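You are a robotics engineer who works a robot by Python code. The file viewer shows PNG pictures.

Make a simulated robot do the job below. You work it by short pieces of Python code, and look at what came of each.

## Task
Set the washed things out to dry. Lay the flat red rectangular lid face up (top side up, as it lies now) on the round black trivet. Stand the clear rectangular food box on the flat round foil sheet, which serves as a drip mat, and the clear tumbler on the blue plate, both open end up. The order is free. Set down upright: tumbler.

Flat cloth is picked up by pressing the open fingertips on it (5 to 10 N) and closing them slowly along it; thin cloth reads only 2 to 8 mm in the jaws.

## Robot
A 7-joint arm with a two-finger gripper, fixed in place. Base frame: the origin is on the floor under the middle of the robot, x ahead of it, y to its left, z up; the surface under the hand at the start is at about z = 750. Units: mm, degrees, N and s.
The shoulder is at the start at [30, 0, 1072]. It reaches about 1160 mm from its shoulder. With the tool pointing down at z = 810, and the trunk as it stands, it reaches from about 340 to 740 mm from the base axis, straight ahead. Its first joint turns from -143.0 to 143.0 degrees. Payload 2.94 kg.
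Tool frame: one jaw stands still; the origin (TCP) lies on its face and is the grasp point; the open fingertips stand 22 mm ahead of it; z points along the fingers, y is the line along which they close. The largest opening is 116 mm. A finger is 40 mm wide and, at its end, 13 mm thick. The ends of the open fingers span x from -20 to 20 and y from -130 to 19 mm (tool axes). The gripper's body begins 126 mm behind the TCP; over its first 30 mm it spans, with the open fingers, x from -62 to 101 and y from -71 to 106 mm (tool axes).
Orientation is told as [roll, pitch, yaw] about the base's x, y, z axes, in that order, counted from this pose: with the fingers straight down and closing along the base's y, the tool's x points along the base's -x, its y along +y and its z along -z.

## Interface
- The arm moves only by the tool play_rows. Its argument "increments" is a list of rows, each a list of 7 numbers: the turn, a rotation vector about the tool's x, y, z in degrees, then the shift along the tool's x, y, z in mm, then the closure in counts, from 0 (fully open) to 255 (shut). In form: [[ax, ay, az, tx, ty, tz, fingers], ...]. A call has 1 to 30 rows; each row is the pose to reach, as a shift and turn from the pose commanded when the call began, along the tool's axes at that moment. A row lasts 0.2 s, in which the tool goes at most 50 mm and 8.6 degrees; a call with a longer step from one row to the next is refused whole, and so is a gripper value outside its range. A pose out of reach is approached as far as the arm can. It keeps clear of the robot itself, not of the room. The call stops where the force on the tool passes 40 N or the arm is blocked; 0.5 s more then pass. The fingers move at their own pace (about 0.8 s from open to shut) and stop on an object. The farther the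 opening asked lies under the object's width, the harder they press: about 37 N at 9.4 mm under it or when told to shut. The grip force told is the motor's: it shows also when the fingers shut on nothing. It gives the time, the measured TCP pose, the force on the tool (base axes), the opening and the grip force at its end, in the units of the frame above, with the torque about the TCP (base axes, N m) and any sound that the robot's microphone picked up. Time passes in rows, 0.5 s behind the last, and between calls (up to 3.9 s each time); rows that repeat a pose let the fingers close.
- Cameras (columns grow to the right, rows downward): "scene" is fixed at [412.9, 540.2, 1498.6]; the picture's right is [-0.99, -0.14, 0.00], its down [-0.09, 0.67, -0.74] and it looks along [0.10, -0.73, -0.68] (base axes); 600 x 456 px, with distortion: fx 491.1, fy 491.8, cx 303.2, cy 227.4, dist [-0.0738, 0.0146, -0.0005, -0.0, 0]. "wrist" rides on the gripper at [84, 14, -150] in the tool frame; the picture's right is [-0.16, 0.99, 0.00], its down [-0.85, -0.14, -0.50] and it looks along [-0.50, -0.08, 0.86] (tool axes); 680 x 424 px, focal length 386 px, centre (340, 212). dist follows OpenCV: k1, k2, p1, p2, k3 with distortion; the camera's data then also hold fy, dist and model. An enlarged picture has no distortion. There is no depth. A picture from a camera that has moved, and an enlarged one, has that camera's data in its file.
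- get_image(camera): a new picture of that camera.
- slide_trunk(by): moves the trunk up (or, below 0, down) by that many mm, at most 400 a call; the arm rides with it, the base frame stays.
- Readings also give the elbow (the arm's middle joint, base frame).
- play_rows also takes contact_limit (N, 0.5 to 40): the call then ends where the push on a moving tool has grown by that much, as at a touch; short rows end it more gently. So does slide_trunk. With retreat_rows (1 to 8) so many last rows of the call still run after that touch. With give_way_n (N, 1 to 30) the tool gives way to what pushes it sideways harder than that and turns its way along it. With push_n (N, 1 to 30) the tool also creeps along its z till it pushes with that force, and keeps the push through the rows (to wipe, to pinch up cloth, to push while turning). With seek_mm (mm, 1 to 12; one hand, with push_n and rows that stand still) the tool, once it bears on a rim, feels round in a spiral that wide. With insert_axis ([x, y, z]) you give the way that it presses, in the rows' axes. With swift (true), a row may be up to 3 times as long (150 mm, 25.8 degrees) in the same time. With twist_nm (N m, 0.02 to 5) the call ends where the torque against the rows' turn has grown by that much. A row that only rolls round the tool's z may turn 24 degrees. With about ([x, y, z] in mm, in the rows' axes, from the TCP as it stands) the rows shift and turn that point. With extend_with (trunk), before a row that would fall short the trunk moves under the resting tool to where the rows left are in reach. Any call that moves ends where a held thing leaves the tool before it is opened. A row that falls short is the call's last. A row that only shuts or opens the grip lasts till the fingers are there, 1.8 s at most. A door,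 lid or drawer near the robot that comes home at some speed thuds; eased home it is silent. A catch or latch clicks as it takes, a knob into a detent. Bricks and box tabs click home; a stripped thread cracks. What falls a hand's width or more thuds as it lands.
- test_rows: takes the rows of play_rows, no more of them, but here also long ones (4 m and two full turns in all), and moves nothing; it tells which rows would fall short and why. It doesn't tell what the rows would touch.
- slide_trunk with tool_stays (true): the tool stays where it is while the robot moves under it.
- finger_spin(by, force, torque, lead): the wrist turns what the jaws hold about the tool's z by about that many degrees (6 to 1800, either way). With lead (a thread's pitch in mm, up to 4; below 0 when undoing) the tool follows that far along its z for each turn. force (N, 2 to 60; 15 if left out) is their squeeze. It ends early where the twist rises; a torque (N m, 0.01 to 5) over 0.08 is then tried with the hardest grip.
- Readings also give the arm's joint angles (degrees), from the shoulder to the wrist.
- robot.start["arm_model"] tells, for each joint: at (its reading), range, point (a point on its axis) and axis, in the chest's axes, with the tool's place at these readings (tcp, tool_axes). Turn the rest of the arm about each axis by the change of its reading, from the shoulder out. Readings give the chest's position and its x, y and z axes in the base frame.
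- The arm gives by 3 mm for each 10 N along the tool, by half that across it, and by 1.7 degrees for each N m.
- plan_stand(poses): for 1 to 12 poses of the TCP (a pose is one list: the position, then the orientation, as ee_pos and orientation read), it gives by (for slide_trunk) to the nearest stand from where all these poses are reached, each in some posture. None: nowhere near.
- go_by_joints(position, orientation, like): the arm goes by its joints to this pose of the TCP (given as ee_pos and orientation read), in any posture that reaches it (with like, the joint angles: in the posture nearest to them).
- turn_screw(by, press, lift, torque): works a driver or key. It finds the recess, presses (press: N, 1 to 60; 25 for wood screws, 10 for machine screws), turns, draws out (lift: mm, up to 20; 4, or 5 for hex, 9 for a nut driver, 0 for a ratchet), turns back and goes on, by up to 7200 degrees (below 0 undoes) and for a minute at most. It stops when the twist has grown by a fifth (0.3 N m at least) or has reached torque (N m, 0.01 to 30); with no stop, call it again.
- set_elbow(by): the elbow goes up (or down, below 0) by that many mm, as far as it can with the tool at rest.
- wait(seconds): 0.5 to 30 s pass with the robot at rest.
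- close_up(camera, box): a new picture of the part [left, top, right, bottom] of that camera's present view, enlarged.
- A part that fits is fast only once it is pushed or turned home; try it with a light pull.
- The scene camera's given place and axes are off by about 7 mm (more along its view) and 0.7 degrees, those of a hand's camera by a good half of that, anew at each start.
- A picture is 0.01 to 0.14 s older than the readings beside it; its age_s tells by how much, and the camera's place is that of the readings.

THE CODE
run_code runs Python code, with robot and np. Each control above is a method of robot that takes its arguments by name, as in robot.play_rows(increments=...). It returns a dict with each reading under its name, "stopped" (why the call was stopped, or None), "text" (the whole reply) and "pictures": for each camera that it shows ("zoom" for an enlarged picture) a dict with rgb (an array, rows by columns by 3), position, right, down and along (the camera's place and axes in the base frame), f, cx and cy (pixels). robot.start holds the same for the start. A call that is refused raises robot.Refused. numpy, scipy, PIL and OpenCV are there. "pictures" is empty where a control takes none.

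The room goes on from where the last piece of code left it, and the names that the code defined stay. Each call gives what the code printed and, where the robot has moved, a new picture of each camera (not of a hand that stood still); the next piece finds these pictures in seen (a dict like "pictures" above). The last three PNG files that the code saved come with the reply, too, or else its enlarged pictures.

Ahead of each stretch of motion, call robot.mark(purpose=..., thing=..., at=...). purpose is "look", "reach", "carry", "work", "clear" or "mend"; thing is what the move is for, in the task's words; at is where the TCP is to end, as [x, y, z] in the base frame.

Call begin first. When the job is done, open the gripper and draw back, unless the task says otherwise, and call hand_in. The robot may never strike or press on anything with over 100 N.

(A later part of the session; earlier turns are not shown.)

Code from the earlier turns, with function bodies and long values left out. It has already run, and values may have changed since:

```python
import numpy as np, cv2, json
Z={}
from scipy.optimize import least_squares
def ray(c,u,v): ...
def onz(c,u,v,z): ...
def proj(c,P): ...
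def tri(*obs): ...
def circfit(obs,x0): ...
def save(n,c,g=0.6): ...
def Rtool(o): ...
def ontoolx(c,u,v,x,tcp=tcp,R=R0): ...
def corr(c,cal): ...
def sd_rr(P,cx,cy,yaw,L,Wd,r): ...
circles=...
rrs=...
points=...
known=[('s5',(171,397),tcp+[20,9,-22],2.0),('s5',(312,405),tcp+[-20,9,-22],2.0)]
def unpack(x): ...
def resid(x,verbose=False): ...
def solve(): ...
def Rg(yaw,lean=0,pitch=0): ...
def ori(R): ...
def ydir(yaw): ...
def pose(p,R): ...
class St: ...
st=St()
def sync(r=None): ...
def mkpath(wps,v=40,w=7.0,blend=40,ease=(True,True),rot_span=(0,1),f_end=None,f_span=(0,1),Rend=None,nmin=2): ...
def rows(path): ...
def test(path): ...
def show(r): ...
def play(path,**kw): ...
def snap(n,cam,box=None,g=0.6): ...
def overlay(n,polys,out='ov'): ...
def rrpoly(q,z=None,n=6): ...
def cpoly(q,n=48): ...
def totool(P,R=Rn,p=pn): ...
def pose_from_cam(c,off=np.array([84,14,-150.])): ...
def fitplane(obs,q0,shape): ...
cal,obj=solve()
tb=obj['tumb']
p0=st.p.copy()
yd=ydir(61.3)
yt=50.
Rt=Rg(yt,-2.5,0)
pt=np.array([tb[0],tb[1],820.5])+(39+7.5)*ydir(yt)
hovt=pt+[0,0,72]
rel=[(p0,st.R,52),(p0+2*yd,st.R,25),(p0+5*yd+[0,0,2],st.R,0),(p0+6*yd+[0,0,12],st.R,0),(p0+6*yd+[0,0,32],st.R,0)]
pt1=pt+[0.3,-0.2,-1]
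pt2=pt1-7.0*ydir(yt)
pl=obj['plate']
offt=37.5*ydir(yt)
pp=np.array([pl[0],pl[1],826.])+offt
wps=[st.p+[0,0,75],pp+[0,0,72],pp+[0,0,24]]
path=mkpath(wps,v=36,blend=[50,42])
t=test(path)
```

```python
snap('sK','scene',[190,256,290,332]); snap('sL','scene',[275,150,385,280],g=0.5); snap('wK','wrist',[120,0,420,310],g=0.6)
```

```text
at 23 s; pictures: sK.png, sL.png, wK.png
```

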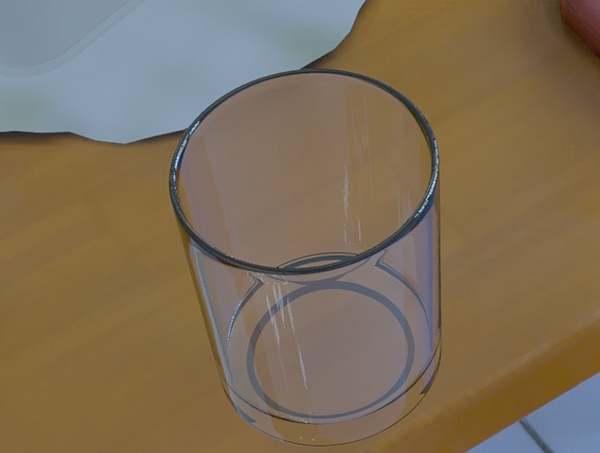

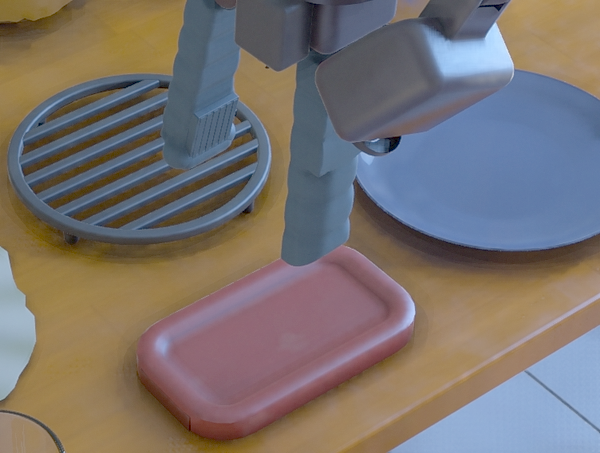

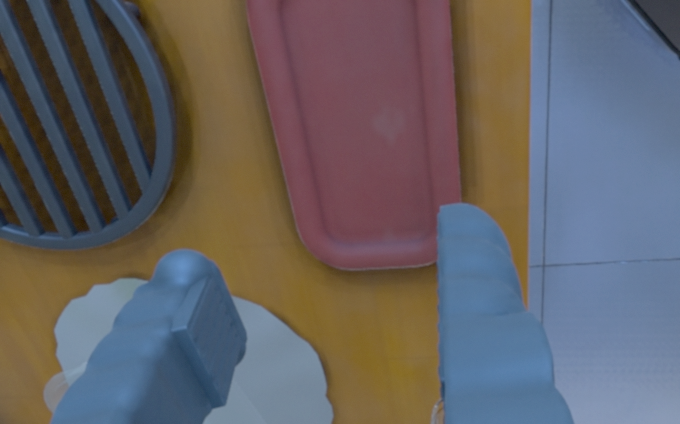

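```python
snap('sM','scene',[280,160,350,230],g=0.45); snap('wL','wrist',[310,140,390,320],g=0.5); snap('wM','wrist',[60,170,260,424],g=0.5)
```

```text
at 23 s; pictures: sM.png, wL.png, wM.png
```

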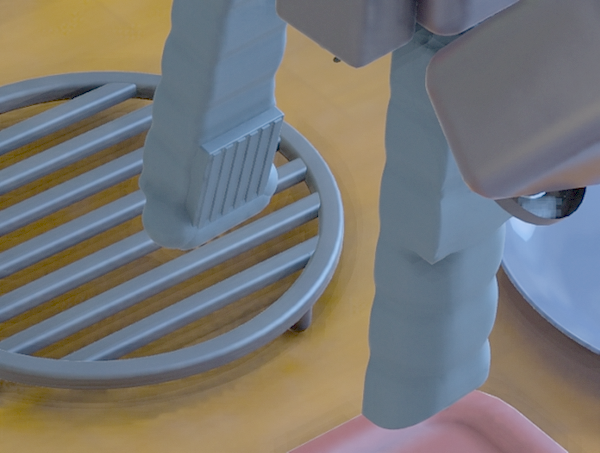

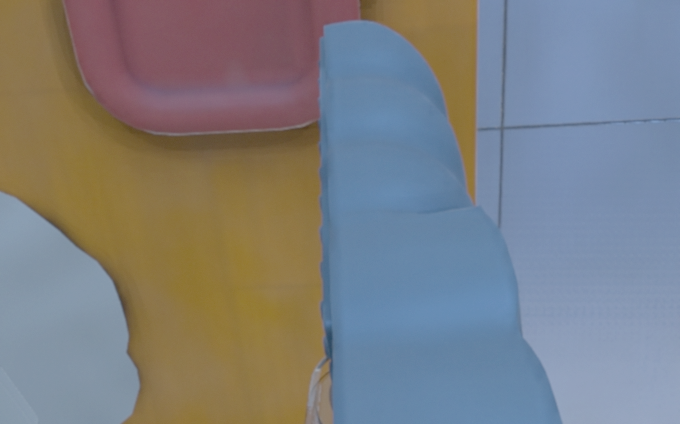

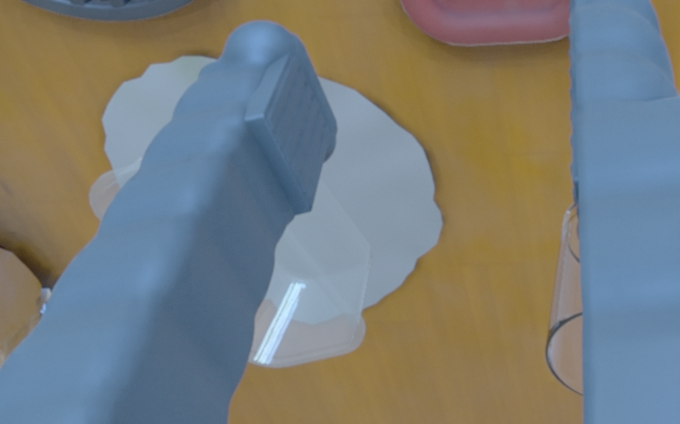

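```python
import inspect
def resid(x,verbose=False):
    cal,o=unpack(x); C={k:corr(Z[k],cal) for k in USED}
    out=list(cal/np.array([4,4,4,.45,.45,.45,2.5,2.5,2.5,.28,.28,.28]))
    for k,v in circles.items():
        q=o[k]; r=[]
        for c,pts in v[1]:
            for u,w in pts:
                P=onz(C[c],u,w,q[2]); r.append(np.hypot(P[0]-q[0],P[1]-q[1])-q[3])
        out+=list(np.array(r)/1.2)
        if verbose: print(k,q,np.abs(r).max().round(1))
    for k,v in rrs.items():
        q=o[k]; r=[]
        for c,pts in v[1]:
            for u,w in pts: r.append(sd_rr(onz(C[c],u,w,q[2]),q[0],q[1],*q[3:]))
        out+=list(np.array(r)/1.5)
        if verbose: print(k,q,np.abs(r).max().round(1))
    for k,v in points.items():
        r=[]
        for c,u,w in v[1]:
            p,d=ray(C[c],u,w); e=o[k]-p; e=e-d*(e@d); r+=list(e)
        out+=list(np.array(r)/1.2)
        if verbose: print(k,o[k],np.abs(r).max().round(1))
    out.append((o['corner'][2]-750)/3); out.append((o['speck'][2]-o['corner'][2]-2)/2)
    for c,uv,P,s in known:
        p,d=ray(C[c],*uv); e=P-p; e=e-d*(e@d); out+=list(e/s)
        if verbose: print('known',e)
    for uv in [(319,42),(320,180),(322,320)]:
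        e=ontoolx(C['wL'],*uv,16,pK,RK); out.append(e[1]/1.0)
        if verbose: print('face',e)
    return np.array(out)
pK,oK=pose_from_cam(Z['wK']); RK=Rtool(oK)
rrs['lid'][1].append(('wK',[(247,10),(262,75),(283,160),(303,238),(325,263),(350,270),(400,268),(430,264),(460,190),(456,100),(451,20)]))
points['mark'][1].append(('wK',388,123))
circles['triv'][1].append(('wK',[(140,25),(168,80),(177,140),(160,205),(115,240),(65,250),(15,243)]))
circles['tumb2']=([611,-5,842,40],[('sK',[(169,182),(190,124),(245,83),(312,68),(386,83),(427,124),(440,170),(417,221),(361,258),(286,274),(221,259),(183,226)])])
USED=set(['wL','s5']+[c for D in(circles,rrs) for v in D.values() for c,_ in v[1]]+[c[0] for v in points.values() for c in v[1]])
t2=circles.pop('tumb2')
cal,obj=solve(); C={k:corr(c,cal) for k,c in Z.items()}
s=least_squares(lambda q:[np.linalg.norm(onz(C['sK'],u,v,obj['tumb'][2])[:2]-q[:2])-q[2] for u,v in t2[1][0][1]],[611,-5,40]); tb2=s.x; print('tumbler now',tb2)
for nm,a,b in [('rear+x',(263,118),(283,117)),('rear-x',(311,210),(211,155)),('front+x',(295,55),(264,191)),('front-x',(336,128),(196,227)),('base+x',(244,121),(274,108)),('base-x',(296,214),(200,146))]:
    X,e=tri((C['wM'],*a),(C['sM'],*b)); print(nm,RK.T@(X-pK),e, ontoolx(C['wM'],*a,15 if '+' in nm else -15,pK,RK))
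for uv in [(276,248),(272,280),(255,315),(248,365),(229,405)]: print([ontoolx(C['wM'],*uv,x,pK,RK) for x in (-16,-20)])
for uv in [(260,20),(325,160)]: print('tip',[ontoolx(C['wM'],*uv,x,pK,RK) for x in ((20,18,16) if uv[1]<50 else (-20,-18,-16))])
for uv in [(185,249),(148,235)]: print('tip s',[ontoolx(C['sM'],*uv,x,pK,RK) for x in (-20,-18,-16)])
print([proj(C['sM'],pK+RK@np.array([x,9,22])) for x in (-20,20)])
for uv in [(157,358),(157,380)]: print(onz(C['s6'],*uv,750),onz(C['s6'],*uv,761))
```

```text
tumb [618.1  -8.6 841.6  40. ] 2.4
triv [ 601.5 -359.6  766.1   90. ] 1.5
plate [ 361.1 -389.   770.8   99.6] 1.6
lid [ 487.7 -204.7  765.1   45.4  169.5   98.4   30.9] 1.5
box [760.7  95.9 808.5  61.5 162.4  90.2  24.7] 1.8
corner [776.7 211.7 747.8] 0.6
mark [ 478.4 -197.4  761.5] 0.6
speck [ 531.3 -603.5  750.3] 0.5
f1 [ 651.4 -225.6  751.6] 0.1
f2 [ 671.7 -262.7  753.8] 0.0
known [ 1.5 -0.3  0.6]
known [ 0.2  0.2 -0.3]
face [16.   0.5 19. ]
face [ 16.    0.2 -34.9]
face [ 16.    0.2 -67.3]
cal [4.08, -4.94, 0.26, 0.23, -0.21, 0.7, 1.02, -3.11, -1.71, -0.12, -0.05, 0.09]
tumbler now [613.2  -7.   40. ]
rear+x [ 13.3 -71.9 -27.6] [0.6, 0.6] [ 15.  -70.3 -31. ]
rear-x [-15.4 -71.4 -27.9] [0.3, 0.3] [-15.  -71.3 -28.6]
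front+x [ 12.8 -77.1   4.6] [0.1, 0.1] [ 15.  -74.3  -0.3]
front-x [-14.  -76.5   5.6] [1.4, 1.4] [-15.  -76.5   8.3]
base+x [ 13.6 -76.1 -28.2] [0.6, 0.6] [ 15.  -74.8 -31.1]
base-x [-15.8 -75.6 -28.5] [0.0, 0.0] [-15.  -75.  -29.4]
[array([-16. , -76.5, -39.7]), array([-20. , -80. , -35.3])]
[array([-16. , -73.3, -49.9]), array([-20. , -76.6, -45.9])]
[array([-16. , -73.2, -59.4]), array([-20. , -76.5, -55.8])]
[array([-16. , -69.2, -71.7]), array([-20. , -72.4, -68.5])]
[array([-16. , -69.3, -79.9]), array([-20. , -72.4, -77. ])]
tip [array([ 20. , -89.2,  16.2]), array([ 18. , -92.3,  21.4]), array([ 16. , -95.4,  26.6])]
tip [array([-20. , -78.9,  -0.4]), array([-18. , -77.2,  -3.3]), array([-16. , -75.5,  -6.2])]
tip s [array([-20. , -76. ,   9.3]), array([-18. , -78.2,  11.8]), array([-16. , -80.3,  14.4])]
tip s [array([-20. , -92.8,  14.9]), array([-18. , -95.1,  17.5]), array([-16. , -97.3,  20.1])]
[array([[377.5, 431.2]]), array([[475.2, 370.8]])]
[ 531.6 -138.5  750. ] [ 529.9 -128.6  761. ]
[ 530.  -128.2  750. ] [ 528.3 -118.4  761. ]
at 23 s; pictures: none, as the robot has not moved
```

```python
st.p=(pK+np.array(st.last['ee_pos']))/2; st.R=RK.copy(); st.f=88
ld=obj['lid']; yl=ld[3]; Rl=Rg(yl,8,0)
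Pc=np.array([ld[0],ld[1],762.])+(ld[5]/2+6.5)*ydir(yl)
pl0=Pc-Rl@np.array([0,0,10.]); hovl=pl0+[0,0,27]
path=mkpath([hovl+[0,0,35],hovl],v=26,Rend=Rl,rot_span=(0,0.8),f_end=0,f_span=(0,0.5),blend=30)
t=test(path); print(pl0)
if 'every row' in t['text']:
    robot.mark(purpose='reach',thing='flat red rectangular lid',at=hovl.tolist())
    r=play(path)
    snap('wN','wrist'); print(pose_from_cam(Z['wN'])); snap('sN','scene',[272,190,392,286])
    overlay('wN',[rrpoly(obj['lid'])])
```

```text
7 rows: every row is in reach
[ 449.1 -166.5  771.9]
{'stopped': None, 'time': 25.3, 'ee_pos': [448.9, -164.2, 796.5], 'orientation': [8.1, 0.1, 45.6], 'force': [0.0, -0.1, 0.3], 'torque': [-0.01, 0.02, 0.0], 'finger_gap': 115.9, 'finger_force': 0.1, 'joint angles': [12.5, 19.3, 14.1, 24.7, -26.5, 10.4, -57.3]}
["joints allow a turn about the tool's z of: [260.0, -120.0]"]
(array([ 449.6, -166. ,  798.3]), [7.9, 0.18, 45.58])
at 25 s; pictures: scene, wrist, wN.png, sN.png, ov.png
```

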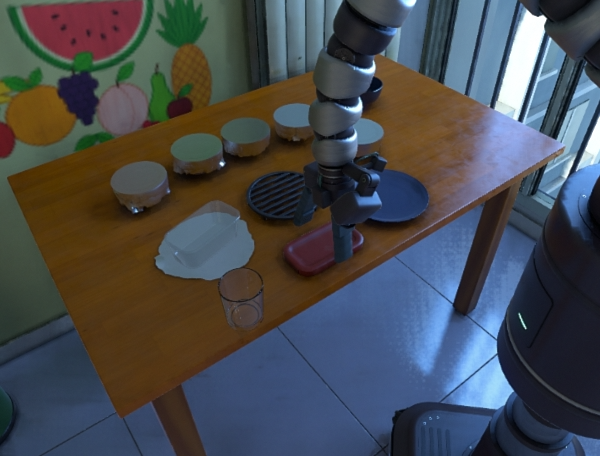

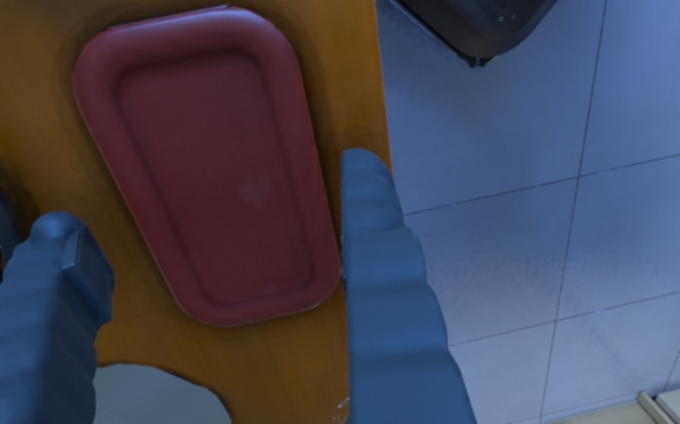

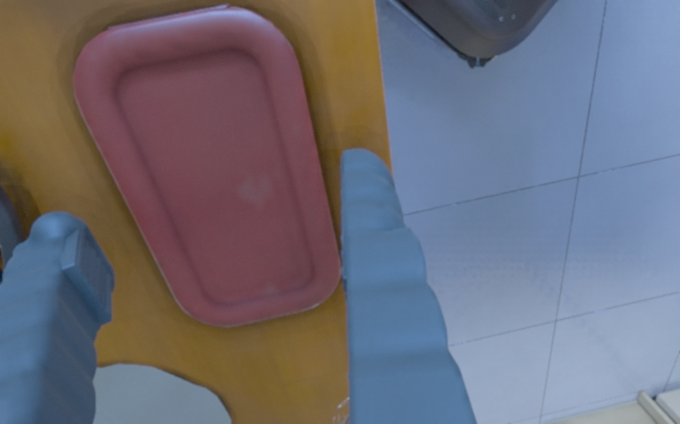

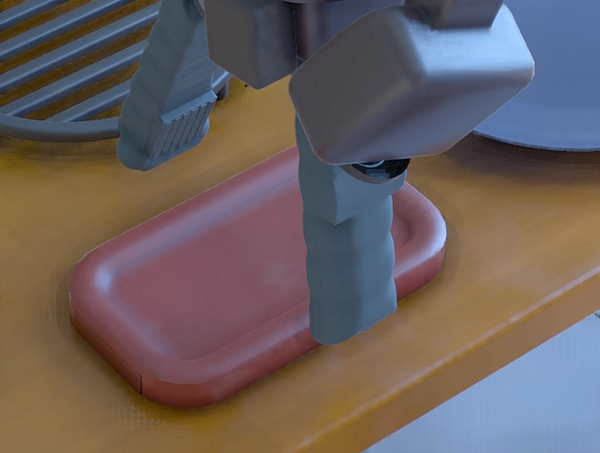

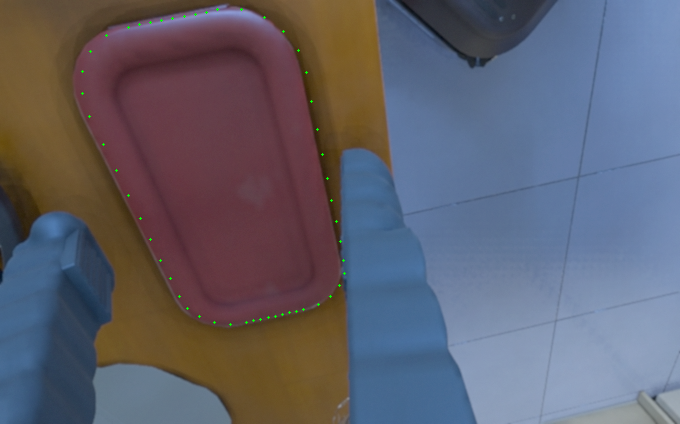

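```python
C={k:corr(c,cal) for k,c in Z.items()}
pN,oN=pose_from_cam(Z['wN']); RN=Rtool(oN)
pts=[(73,80),(82,50),(100,33),(250,9),(280,32),(297,60),(307,110),(320,165),(333,230),(339,275),(330,297),(305,311),(260,321),(225,326),(195,319),(178,303),(150,250),(120,190),(90,130)]
for fix in (765,763,None):
    def res(q): return [sd_rr(onz(C['wN'],u,v,q[2] if fix is None else fix),q[0],q[1],q[3],169.5 if fix is None else q[4],98.4 if fix is None else q[5],q[6]) for u,v in pts]
    s=least_squares(res,ld); q=s.x; print(fix,q,np.abs(s.fun).max())
    d=np.array([q[0],q[1],0])-np.array([pN[0],pN[1],0]); print('centre rel TCP along ydir, along long',d@ydir(45.6),d@ydir(45.6-90))
for nm,P in {'fixed contact':[0,0,10],'fixed tip':[0,0,22],'mov pad front':[0,-115,-5],'mov tip':[0,-120,3]}.items():
    print(nm,(RN@np.array(P))@ydir(45.6),(RN@np.array(P))[2])
```

```text
765 [   489.7   -206.2 -13516.6     45.3    172.6     98.4     30.3] 0.7310635922531006
centre rel TCP along ydir, along long -56.73065464392579 -0.7117263294765691
763 [  490.7  -205.9 18855.1    45.3   174.4    99.4    30.6] 0.7389517706300808
centre rel TCP along ydir, along long -57.23439724813477 0.19295801217403521
None [ 489.1 -206.3  766.5   45.3  162.2   98.4   29.1] 1.1302855288007763
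centre rel TCP along ydir, along long -56.390614632297414 -1.177534599063174
fixed contact 1.374456238769104 -9.9050457527405
fixed tip 3.0238037252920287 -21.7911006560291
mov pad front -114.59579211875771 -10.853521917876218
mov tip -118.44877338858474 -19.4647778589489
at 25 s; pictures: none, as the robot has not moved
```

```python
tgt=st.p+[0,0,-31]-1.0*ydir(yl)
path=[(st.p+(tgt-st.p)*u,st.R,0) for u in (0.16,0.32,0.48,0.61,0.71,0.79,0.85,0.9,0.95,1.0)]
robot.mark(purpose='reach',thing='flat red rectangular lid',at=tgt.tolist())
r=play(path,contact_limit=3)
snap('wO','wrist'); print(pose_from_cam(Z['wO'])); snap('sO','scene',[272,196,372,272],g=0.5)
```

```text
{'stopped': "stopped in row 9: the force on the tool changed by as much as was asked; the commanded pose now lies on the row's line, as far along as the tool got", 'time': 27.6, 'ee_pos': [450.7, -165.5, 772.4], 'orientation': [8.1, 0.1, 45.6], 'force': [0.0, -0.4, -0.5], 'torque': [0.0, 0.01, 0.0], 'finger_gap': 115.9, 'finger_force': 0.1, 'joint angles': [11.4, 20.6, 14.9, 24.1, -26.4, 9.8, -58.3]}
["joints allow a turn about the tool's z of: [260.0, -110.0]", "stopped in row 9: the force on the tool changed by as much as was asked; the commanded pose now lies on the row's line, as far along as the tool got"]
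(array([ 450.7, -165.5,  772.5]), [7.83, 0.11, 45.64])
at 28 s; pictures: scene, wrist, wO.png, sO.png
```

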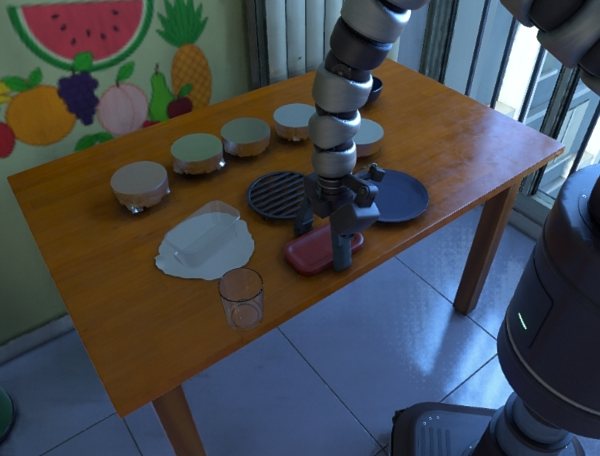

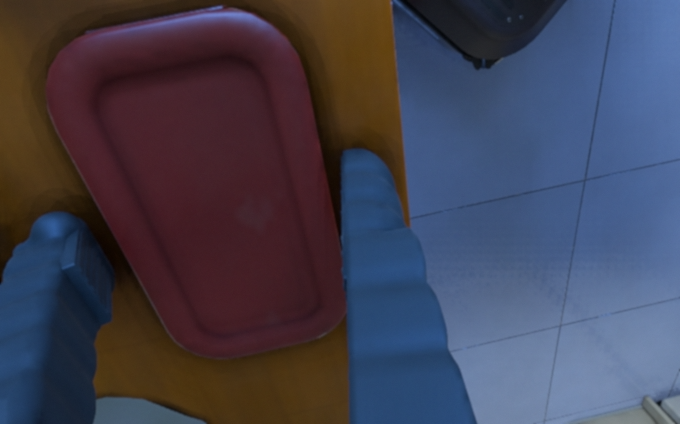

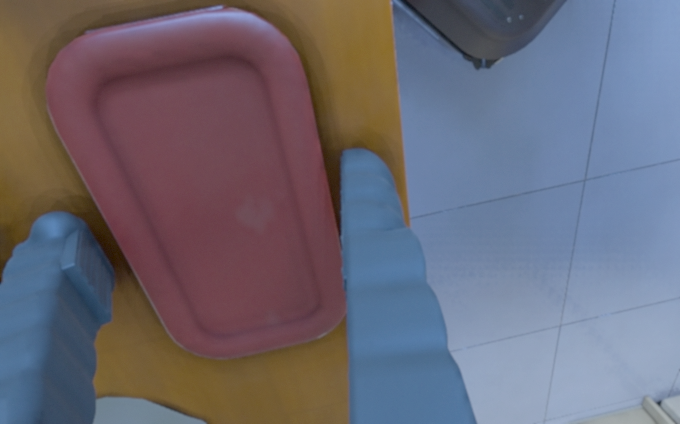

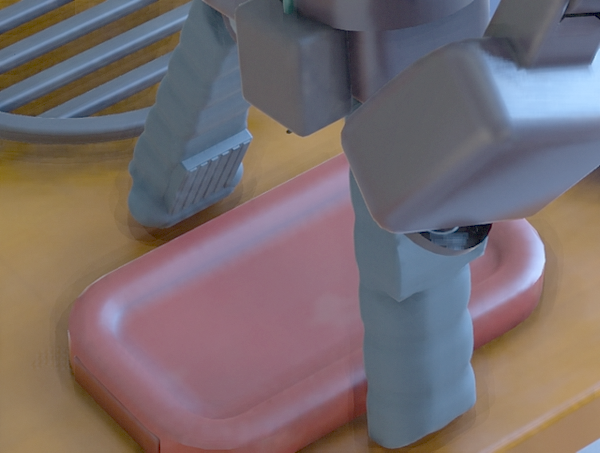

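```python
st.p=np.array([450.7,-165.5,772.4]); st.R=Rg(45.6,8,0); st.f=0
pl2=st.p-8*ydir(45.6)+[0,0,0.7]
path=[(st.p+(pl2-st.p)*u,st.R,f) for u,f in ((0.35,0),(0.8,12),(1,26),(1,42),(1,60),(1,60),(1,60))]
robot.mark(purpose='reach',thing='flat red rectangular lid',at=pl2.tolist())
r=play(path)
snap('wP','wrist'); print(pose_from_cam(Z['wP'])); snap('sP','scene',[272,196,372,272],g=0.5); snap('wQ','wrist',[30,160,190,330],g=0.5)
```

```text
{'stopped': None, 'time': 29.7, 'ee_pos': [456.6, -171.9, 772.4], 'orientation': [7.5, -0.1, 45.3], 'force': [0.0, -0.4, 1.9], 'torque': [-0.25, -0.11, 0.02], 'finger_gap': 97.5, 'finger_force': 33.7, 'joint angles': [11.1, 20.6, 15.3, 23.7, -26.4, 10.0, -59.0]}
['mean force: [0.76, -0.94, 2.28]', "joints allow a turn about the tool's z of: [260.0, -110.0]"]
(array([ 457.6, -170.5,  773.4]), [7.3, -0.13, 45.29])
at 30 s; pictures: scene, wrist, wP.png, sP.png, wQ.png
```

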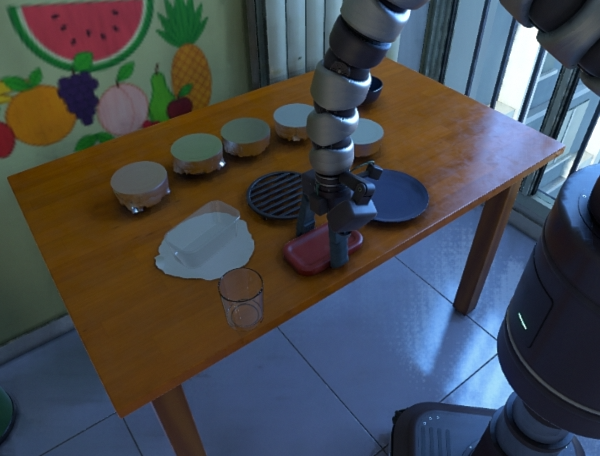

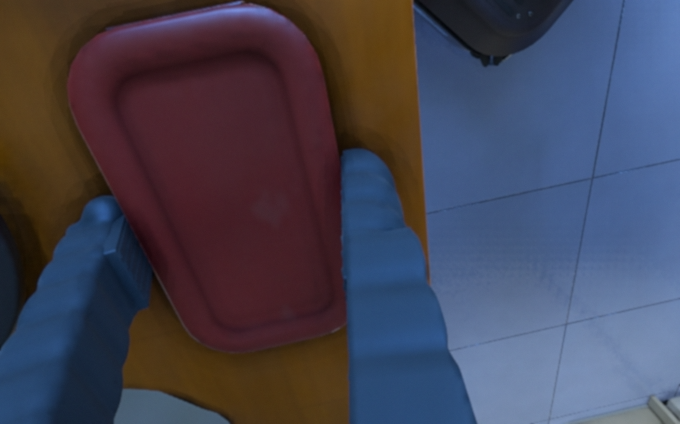

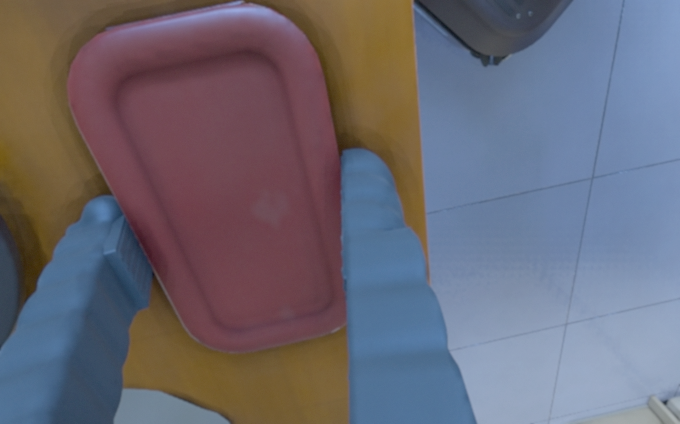

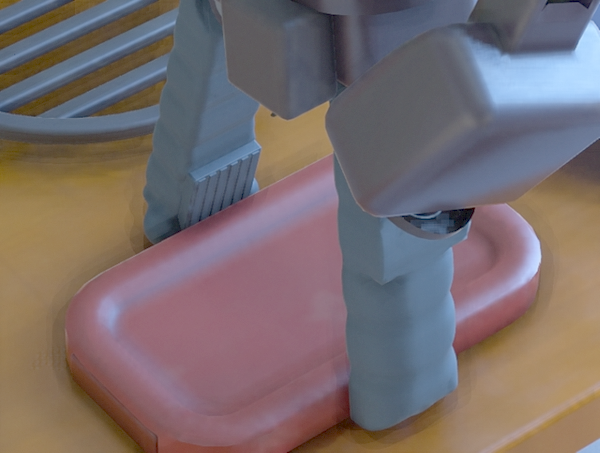

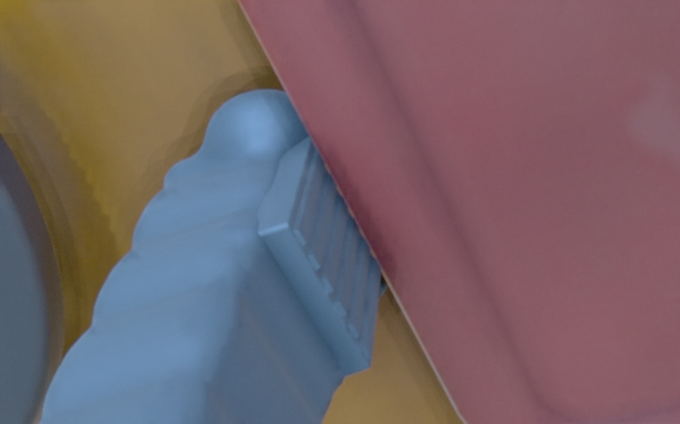

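```python
path=[(st.p+[0,0,dz],st.R,st.f) for dz in (2,7,14,20,23)]
robot.mark(purpose='carry',thing='flat red rectangular lid',at=path[-1][0].tolist())
r=play(path)
snap('wR','wrist'); print(pose_from_cam(Z['wR'])); snap('sR','scene',[265,190,385,282],g=0.5)
```

```text
{'stopped': None, 'time': 31.0, 'ee_pos': [456.5, -171.3, 795.1], 'orientation': [8.4, 0.1, 45.3], 'force': [-0.3, 1.2, -0.3], 'torque': [-0.01, 0.03, 0.01], 'finger_gap': 96.9, 'finger_force': 33.4, 'joint angles': [11.2, 19.7, 15.4, 23.8, -26.4, 11.2, -58.8]}
["joints allow a turn about the tool's z of: [260.0, -110.0]"]
(array([ 456.8, -171.1,  794.1]), [8.17, 0.13, 45.39])
at 31 s; pictures: scene, wrist, wR.png, sR.png
```

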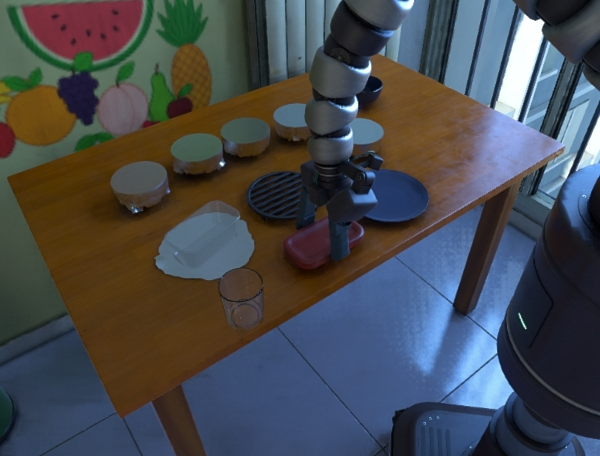

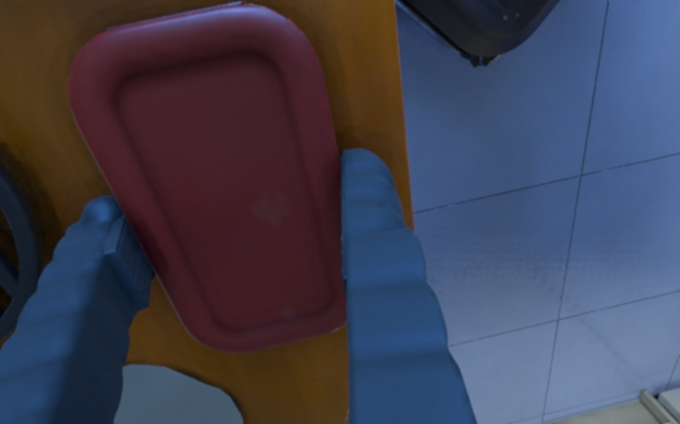

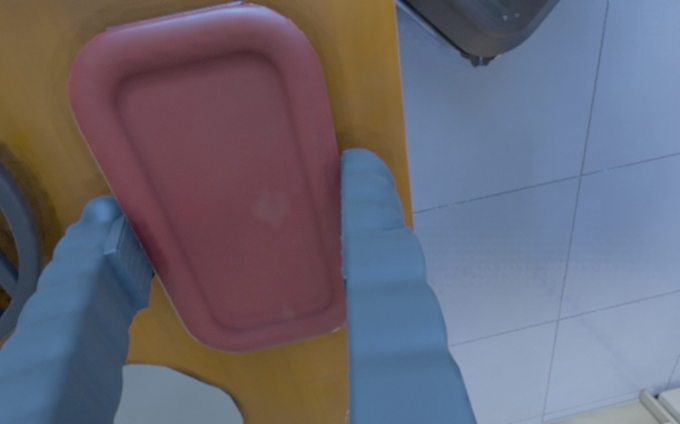

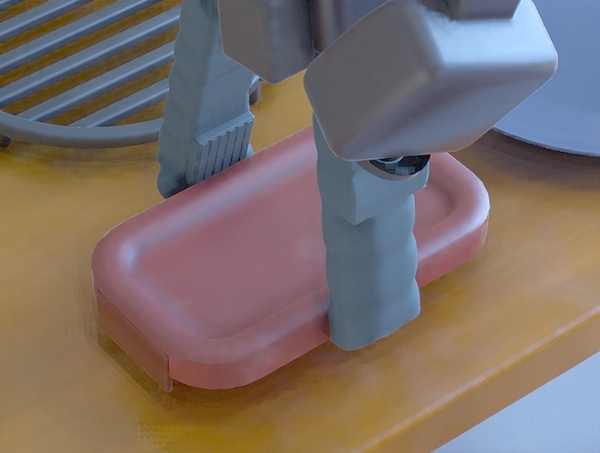

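```python
tv=obj['triv']; pv=np.array([tv[0]-33.5,tv[1]+36,792.])
path=mkpath([st.p+[8,-10,32],pv+[-5,7,35],pv+[0,0,12]],v=28,blend=[28,22])
t=test(path)
if 'every row' in t['text']:
    robot.mark(purpose='carry',thing='flat red rectangular lid',at=pv.tolist())
    r=play(path); print(pv)
    snap('wS','wrist'); print(pose_from_cam(Z['wS'])); snap('sS','scene',[230,145,350,237],g=0.5)
    overlay('wS',[cpoly(obj['triv'])])
```

```text
11 rows: every row is in reach
{'stopped': None, 'time': 33.7, 'ee_pos': [566.7, -323.7, 803.9], 'orientation': [8.3, 0.0, 45.4], 'force': [0.4, -0.8, 0.3], 'torque': [0.0, 0.0, 0.03], 'finger_gap': 96.9, 'finger_force': 33.5, 'joint angles': [7.5, 28.7, 17.1, 6.3, -1.8, 25.3, -86.3]}
["joints allow a turn about the tool's z of: [260.0, -90.0]"]
[ 568.  -323.6  792. ]
(array([ 566.6, -323.4,  802.4]), [8.18, 0.15, 45.48])
at 34 s; pictures: scene, wrist, wS.png, sS.png, ov.png
```

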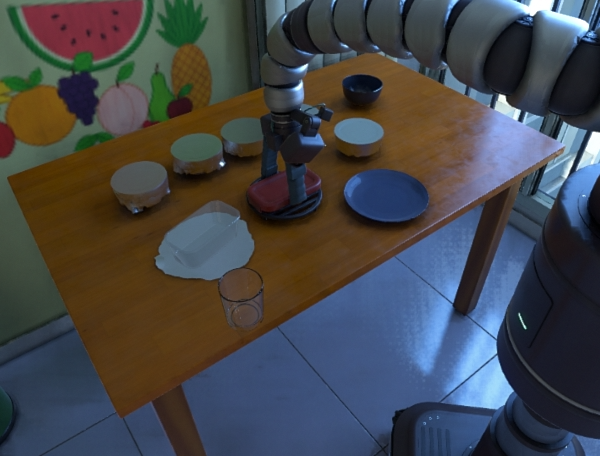

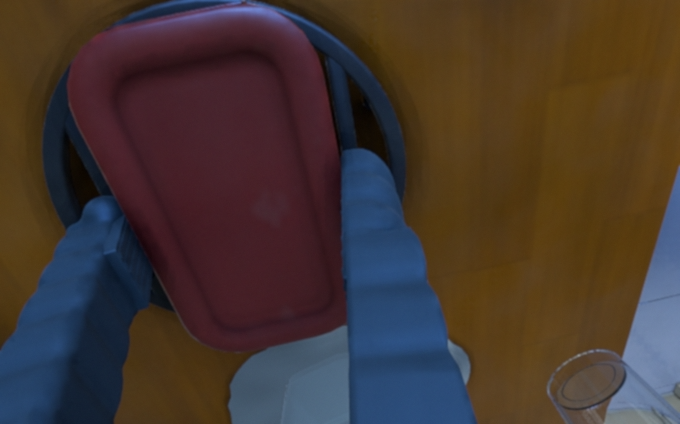

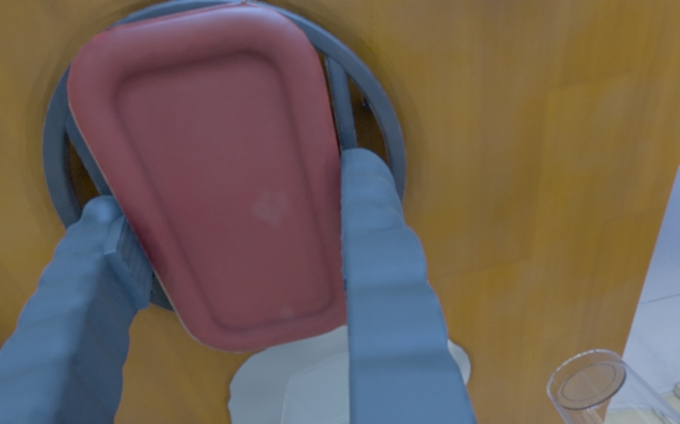

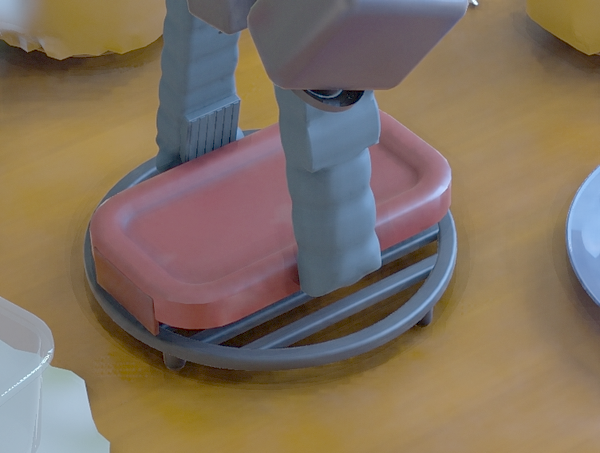

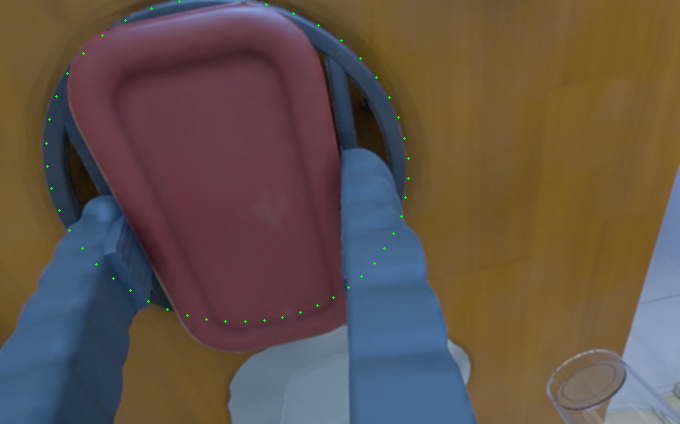

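```python
d=-2.0*ydir(45.4)
path=[(st.p+d*min(1,dz/7)+[0,0,-dz],st.R,st.f) for dz in (3.5,7,9.5,11.5,13.5,15.5,17.5)]
robot.mark(purpose='carry',thing='flat red rectangular lid',at=path[-1][0].tolist())
r=play(path,contact_limit=3)
snap('wT','wrist'); print(pose_from_cam(Z['wT'])); snap('sT','scene',[230,145,350,237],g=0.5)
```

```text
{'stopped': "stopped in row 6: the force on the tool changed by as much as was asked; the commanded pose now lies on the row's line, as far along as the tool got", 'time': 35.3, 'ee_pos': [567.3, -325.0, 791.3], 'orientation': [7.4, 0.0, 45.5], 'force': [0.7, 0.9, 1.8], 'torque': [-0.09, 0.07, 0.03], 'finger_gap': 96.9, 'finger_force': 33.9, 'joint angles': [7.7, 29.0, 17.0, 6.6, -1.3, 24.5, -86.6]}
["joints allow a turn about the tool's z of: [260.0, -100.0]", "stopped in row 6: the force on the tool changed by as much as was asked; the commanded pose now lies on the row's line, as far along as the tool got"]
(array([ 567.5, -325.9,  790.8]), [7.2, 0.03, 45.44])
at 35 s; pictures: scene, wrist, wT.png, sT.png
```

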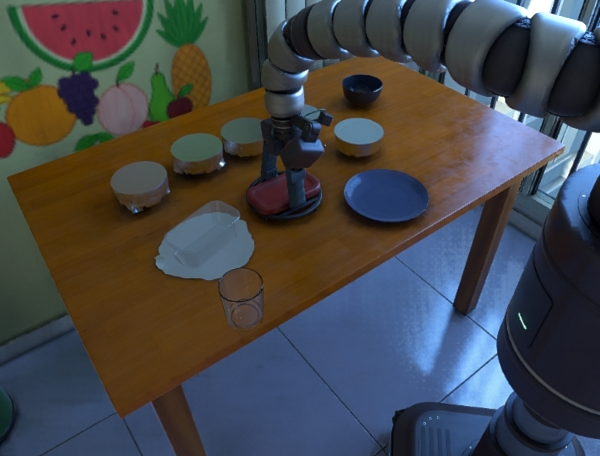

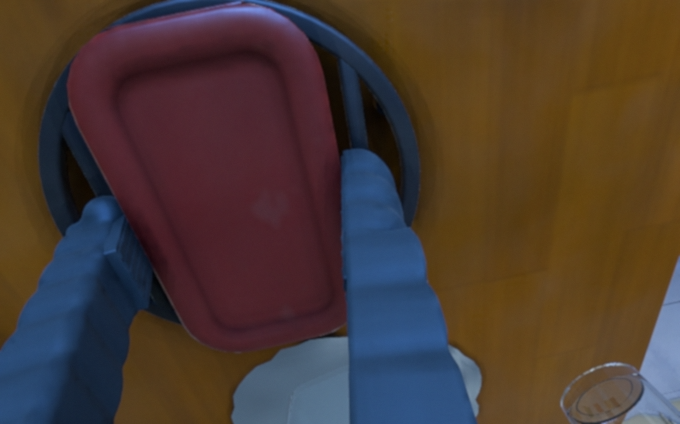

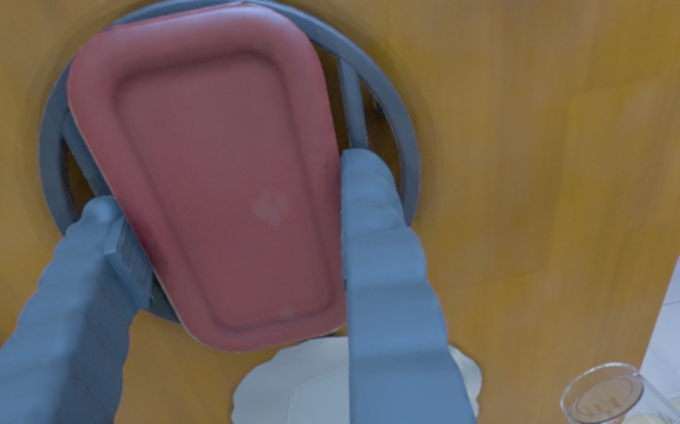

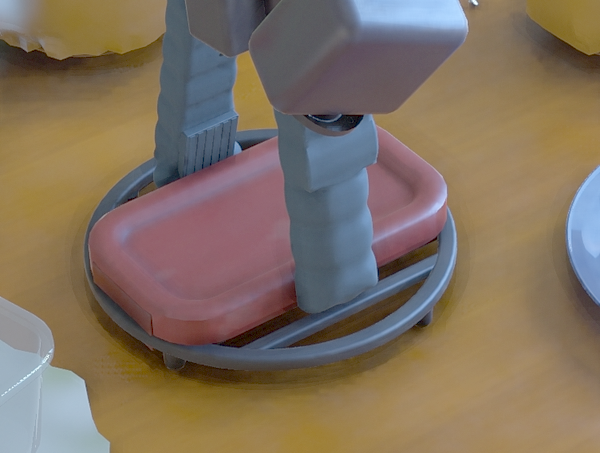

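```python
st.p=np.array([567.4,-325.4,790.6]); st.R=Rg(45.4,7.8,0)
p0=st.p.copy(); yd=ydir(45.4)
rel=[(p0,st.R,36),(p0+0.7*yd+[0,0,1],st.R,14),(p0+2.5*yd+[0,0,4],st.R,0),(p0+4*yd+[0,0,14],st.R,0),(p0+4*yd+[0,0,34],st.R,0)]
robot.mark(purpose='clear',thing='flat red rectangular lid',at=rel[-1][0].tolist())
r=play(rel)
yt=48.; Rt=Rg(yt,-2.5,0)
pt=np.array([tb2[0],tb2[1],800.])+(38.2+7.5-1.5)*ydir(yt)
hovt=pt-Rt[:,2]*90
path=mkpath([st.p+[0,10,85],hovt+[0,-15,28],hovt],v=42,Rend=Rt,blend=[60,50],rot_span=(0.1,0.85))
t=test(path)
if 'every row' in t['text']:
    robot.mark(purpose='mend',thing='clear tumbler',at=hovt.tolist())
    r=play(path); print(hovt)
    snap('wU','wrist',[170,60,390,250]); print(pose_from_cam(Z['wU'])); snap('sU','scene',[230,145,350,237],g=0.5)
    overlay('wU',[cpoly([tb2[0],tb2[1],obj['tumb'][2],40])])
```

```text
{'stopped': None, 'time': 36.8, 'ee_pos': [564.9, -322.5, 824.4], 'orientation': [8.1, 0.0, 45.4], 'force': [0.1, 1.1, -0.3], 'torque': [-0.02, 0.0, -0.01], 'finger_gap': 115.5, 'finger_force': 0.0, 'joint angles': [7.9, 27.4, 17.1, 7.2, -3.9, 25.3, -85.8]}
["joints allow a turn about the tool's z of: [260.0, -90.0]"]
13 rows: every row is in reach
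{'stopped': None, 'time': 40.5, 'ee_pos': [577.9, 24.3, 893.0], 'orientation': [-2.2, -0.1, 47.9], 'force': [-0.1, -0.4, 0.3], 'torque': [0.05, 0.01, 0.01], 'finger_gap': 115.5, 'finger_force': 0.1, 'joint angles': [-7.3, 17.0, 4.2, 22.4, -10.9, 12.6, -38.8]}
["joints allow a turn about the tool's z of: [230.0, -140.0]"]
[577.4  25.2 889.9]
(array([577.3,  24.5, 892.7]), [-2.37, -0.07, 48.01])
at 41 s; pictures: scene, wrist, wU.png, sU.png, ov.png
```

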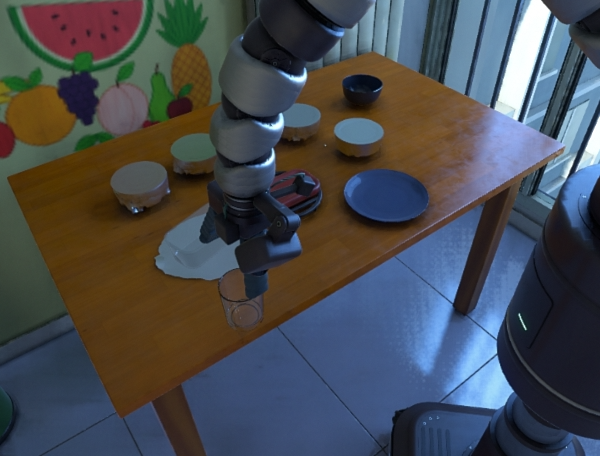

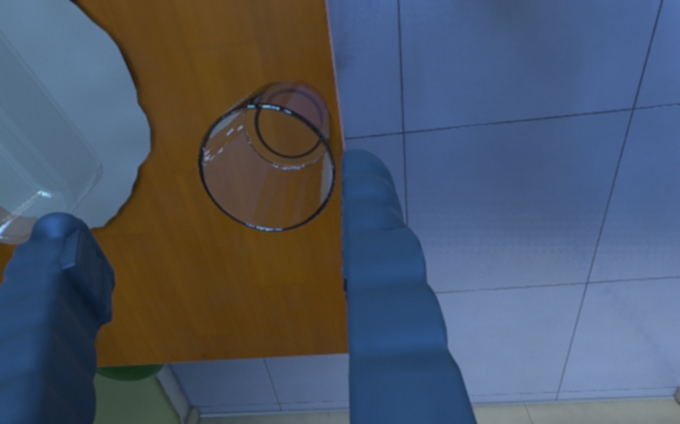

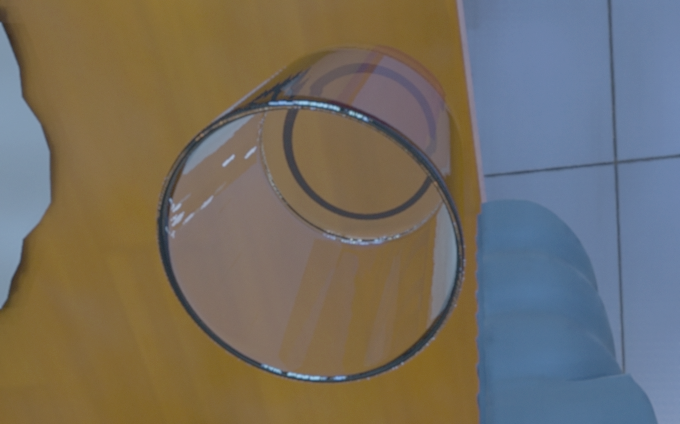

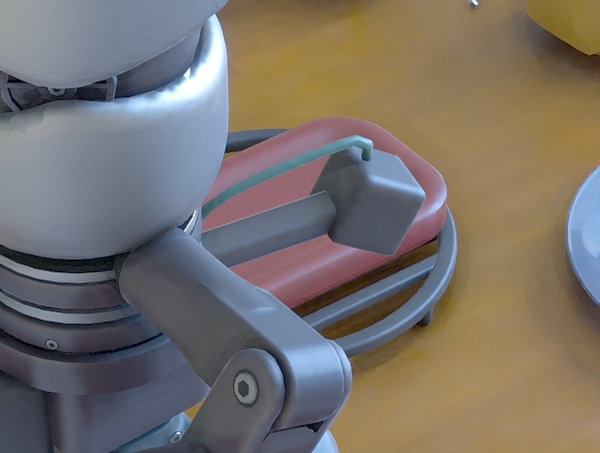

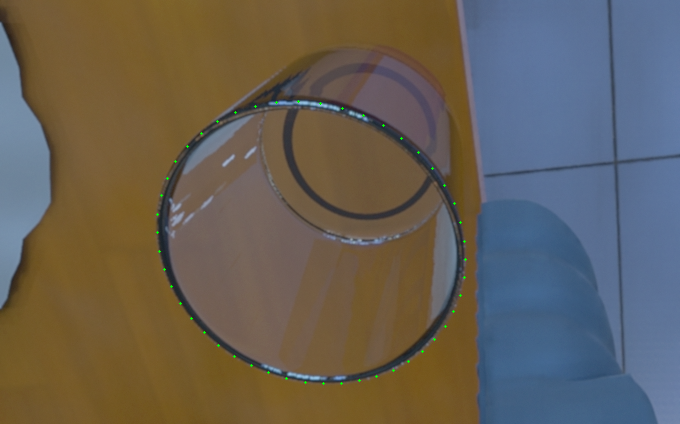

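```python
st.p=np.array([577.6,24.4,892.8])
cz=np.array([tb2[0],tb2[1],799.])
pt1=cz+44.5*ydir(yt); pt2=cz+37.7*ydir(yt)
path=mkpath([pt1],v=25)
path+=[(pt1+(pt2-pt1)*u,st.R,f) for u,f in ((0.45,18),(0.9,38),(1,58),(1,76),(1,92),(1,112),(1,112))]
robot.mark(purpose='mend',thing='clear tumbler',at=pt2.tolist())
r=play(path); print(pt2)
snap('wV','wrist'); print(pose_from_cam(Z['wV'])); snap('sV','scene',[190,240,310,335]); snap('wW','wrist',[60,170,260,400],g=0.5)
```

```text
{'stopped': None, 'time': 44.6, 'ee_pos': [585.3, 18.3, 797.0], 'orientation': [-2.3, 0.0, 47.9], 'force': [0.3, -0.9, -0.3], 'torque': [0.0, 0.02, 0.0], 'finger_gap': 83.4, 'finger_force': 34.0, 'joint angles': [-7.6, 21.2, 4.9, 21.3, -11.7, 9.9, -39.1]}
['mean force: [0.21, -0.19, 0.03]', "joints allow a turn about the tool's z of: [220.0, -130.0]"]
[585.1  18.2 799. ]
(array([584.5,  18.9, 798.7]), [-2.45, -0.13, 47.94])
at 45 s; pictures: scene, wrist, wV.png, sV.png, wW.png
```

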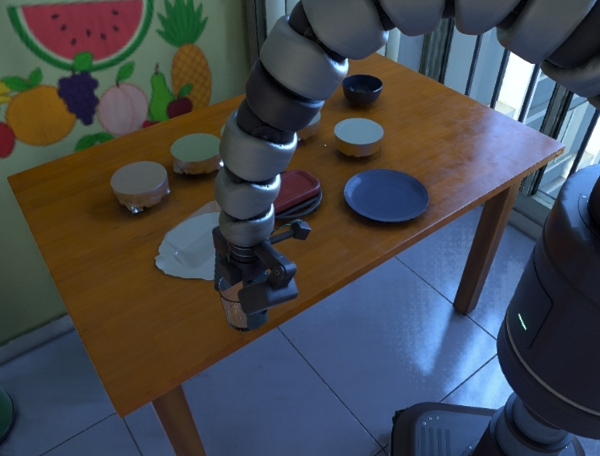

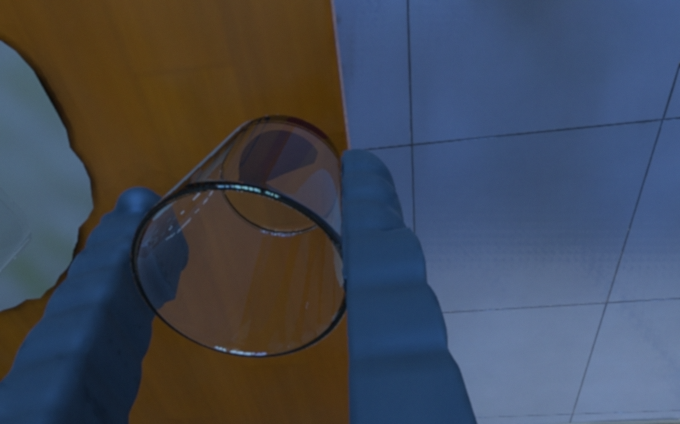

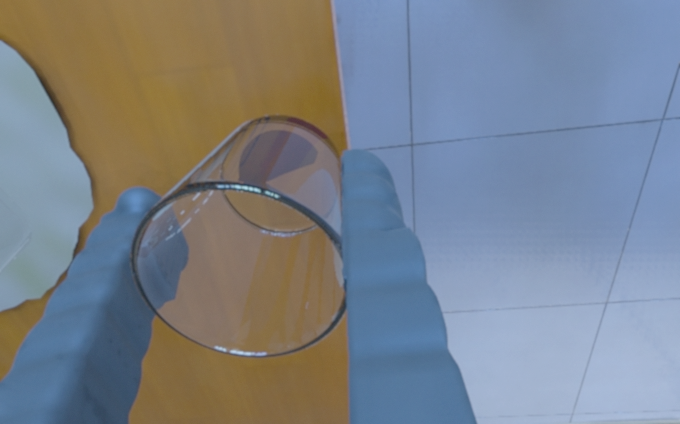

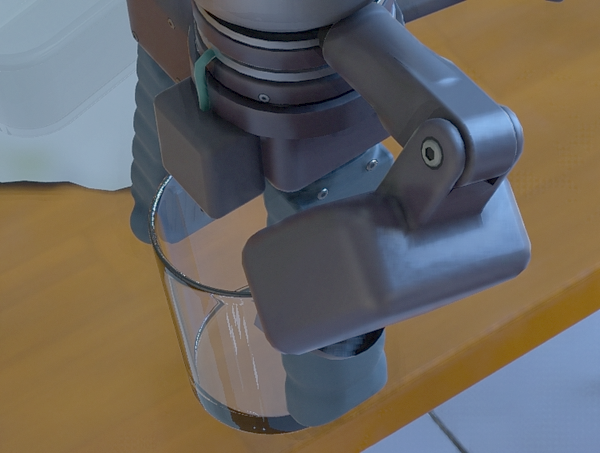

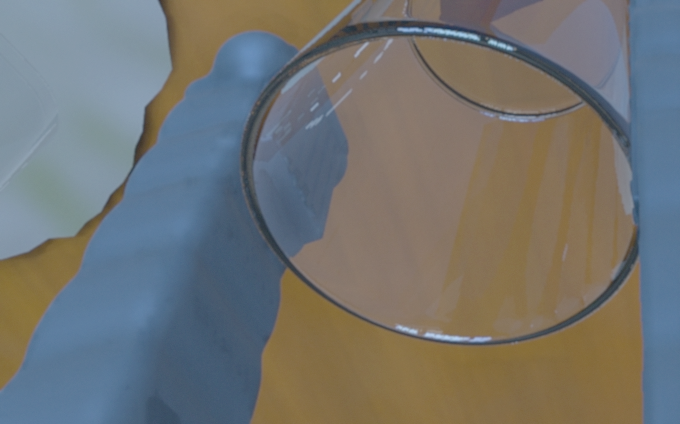

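```python
path=[(st.p+[0,0,dz],st.R,st.f) for dz in (1.5,5,9,11,11)]
robot.mark(purpose='carry',thing='clear tumbler',at=path[-1][0].tolist())
r=play(path)
snap('wX','wrist'); print(pose_from_cam(Z['wX'])); snap('sX','scene',[190,240,310,335])
```

```text
{'stopped': None, 'time': 45.7, 'ee_pos': [585.3, 19.4, 810.9], 'orientation': [-2.2, -0.1, 47.9], 'force': [-1.1, -0.1, -2.9], 'torque': [0.08, 0.07, 0.01], 'finger_gap': 83.4, 'finger_force': 33.3, 'joint angles': [-7.5, 20.7, 4.9, 21.4, -11.8, 10.2, -39.1]}
["joints allow a turn about the tool's z of: [220.0, -130.0]"]
(array([586.4,  17.1, 809. ]), [-2.37, -0.12, 47.98])
at 46 s; pictures: scene, wrist, wX.png, sX.png
```

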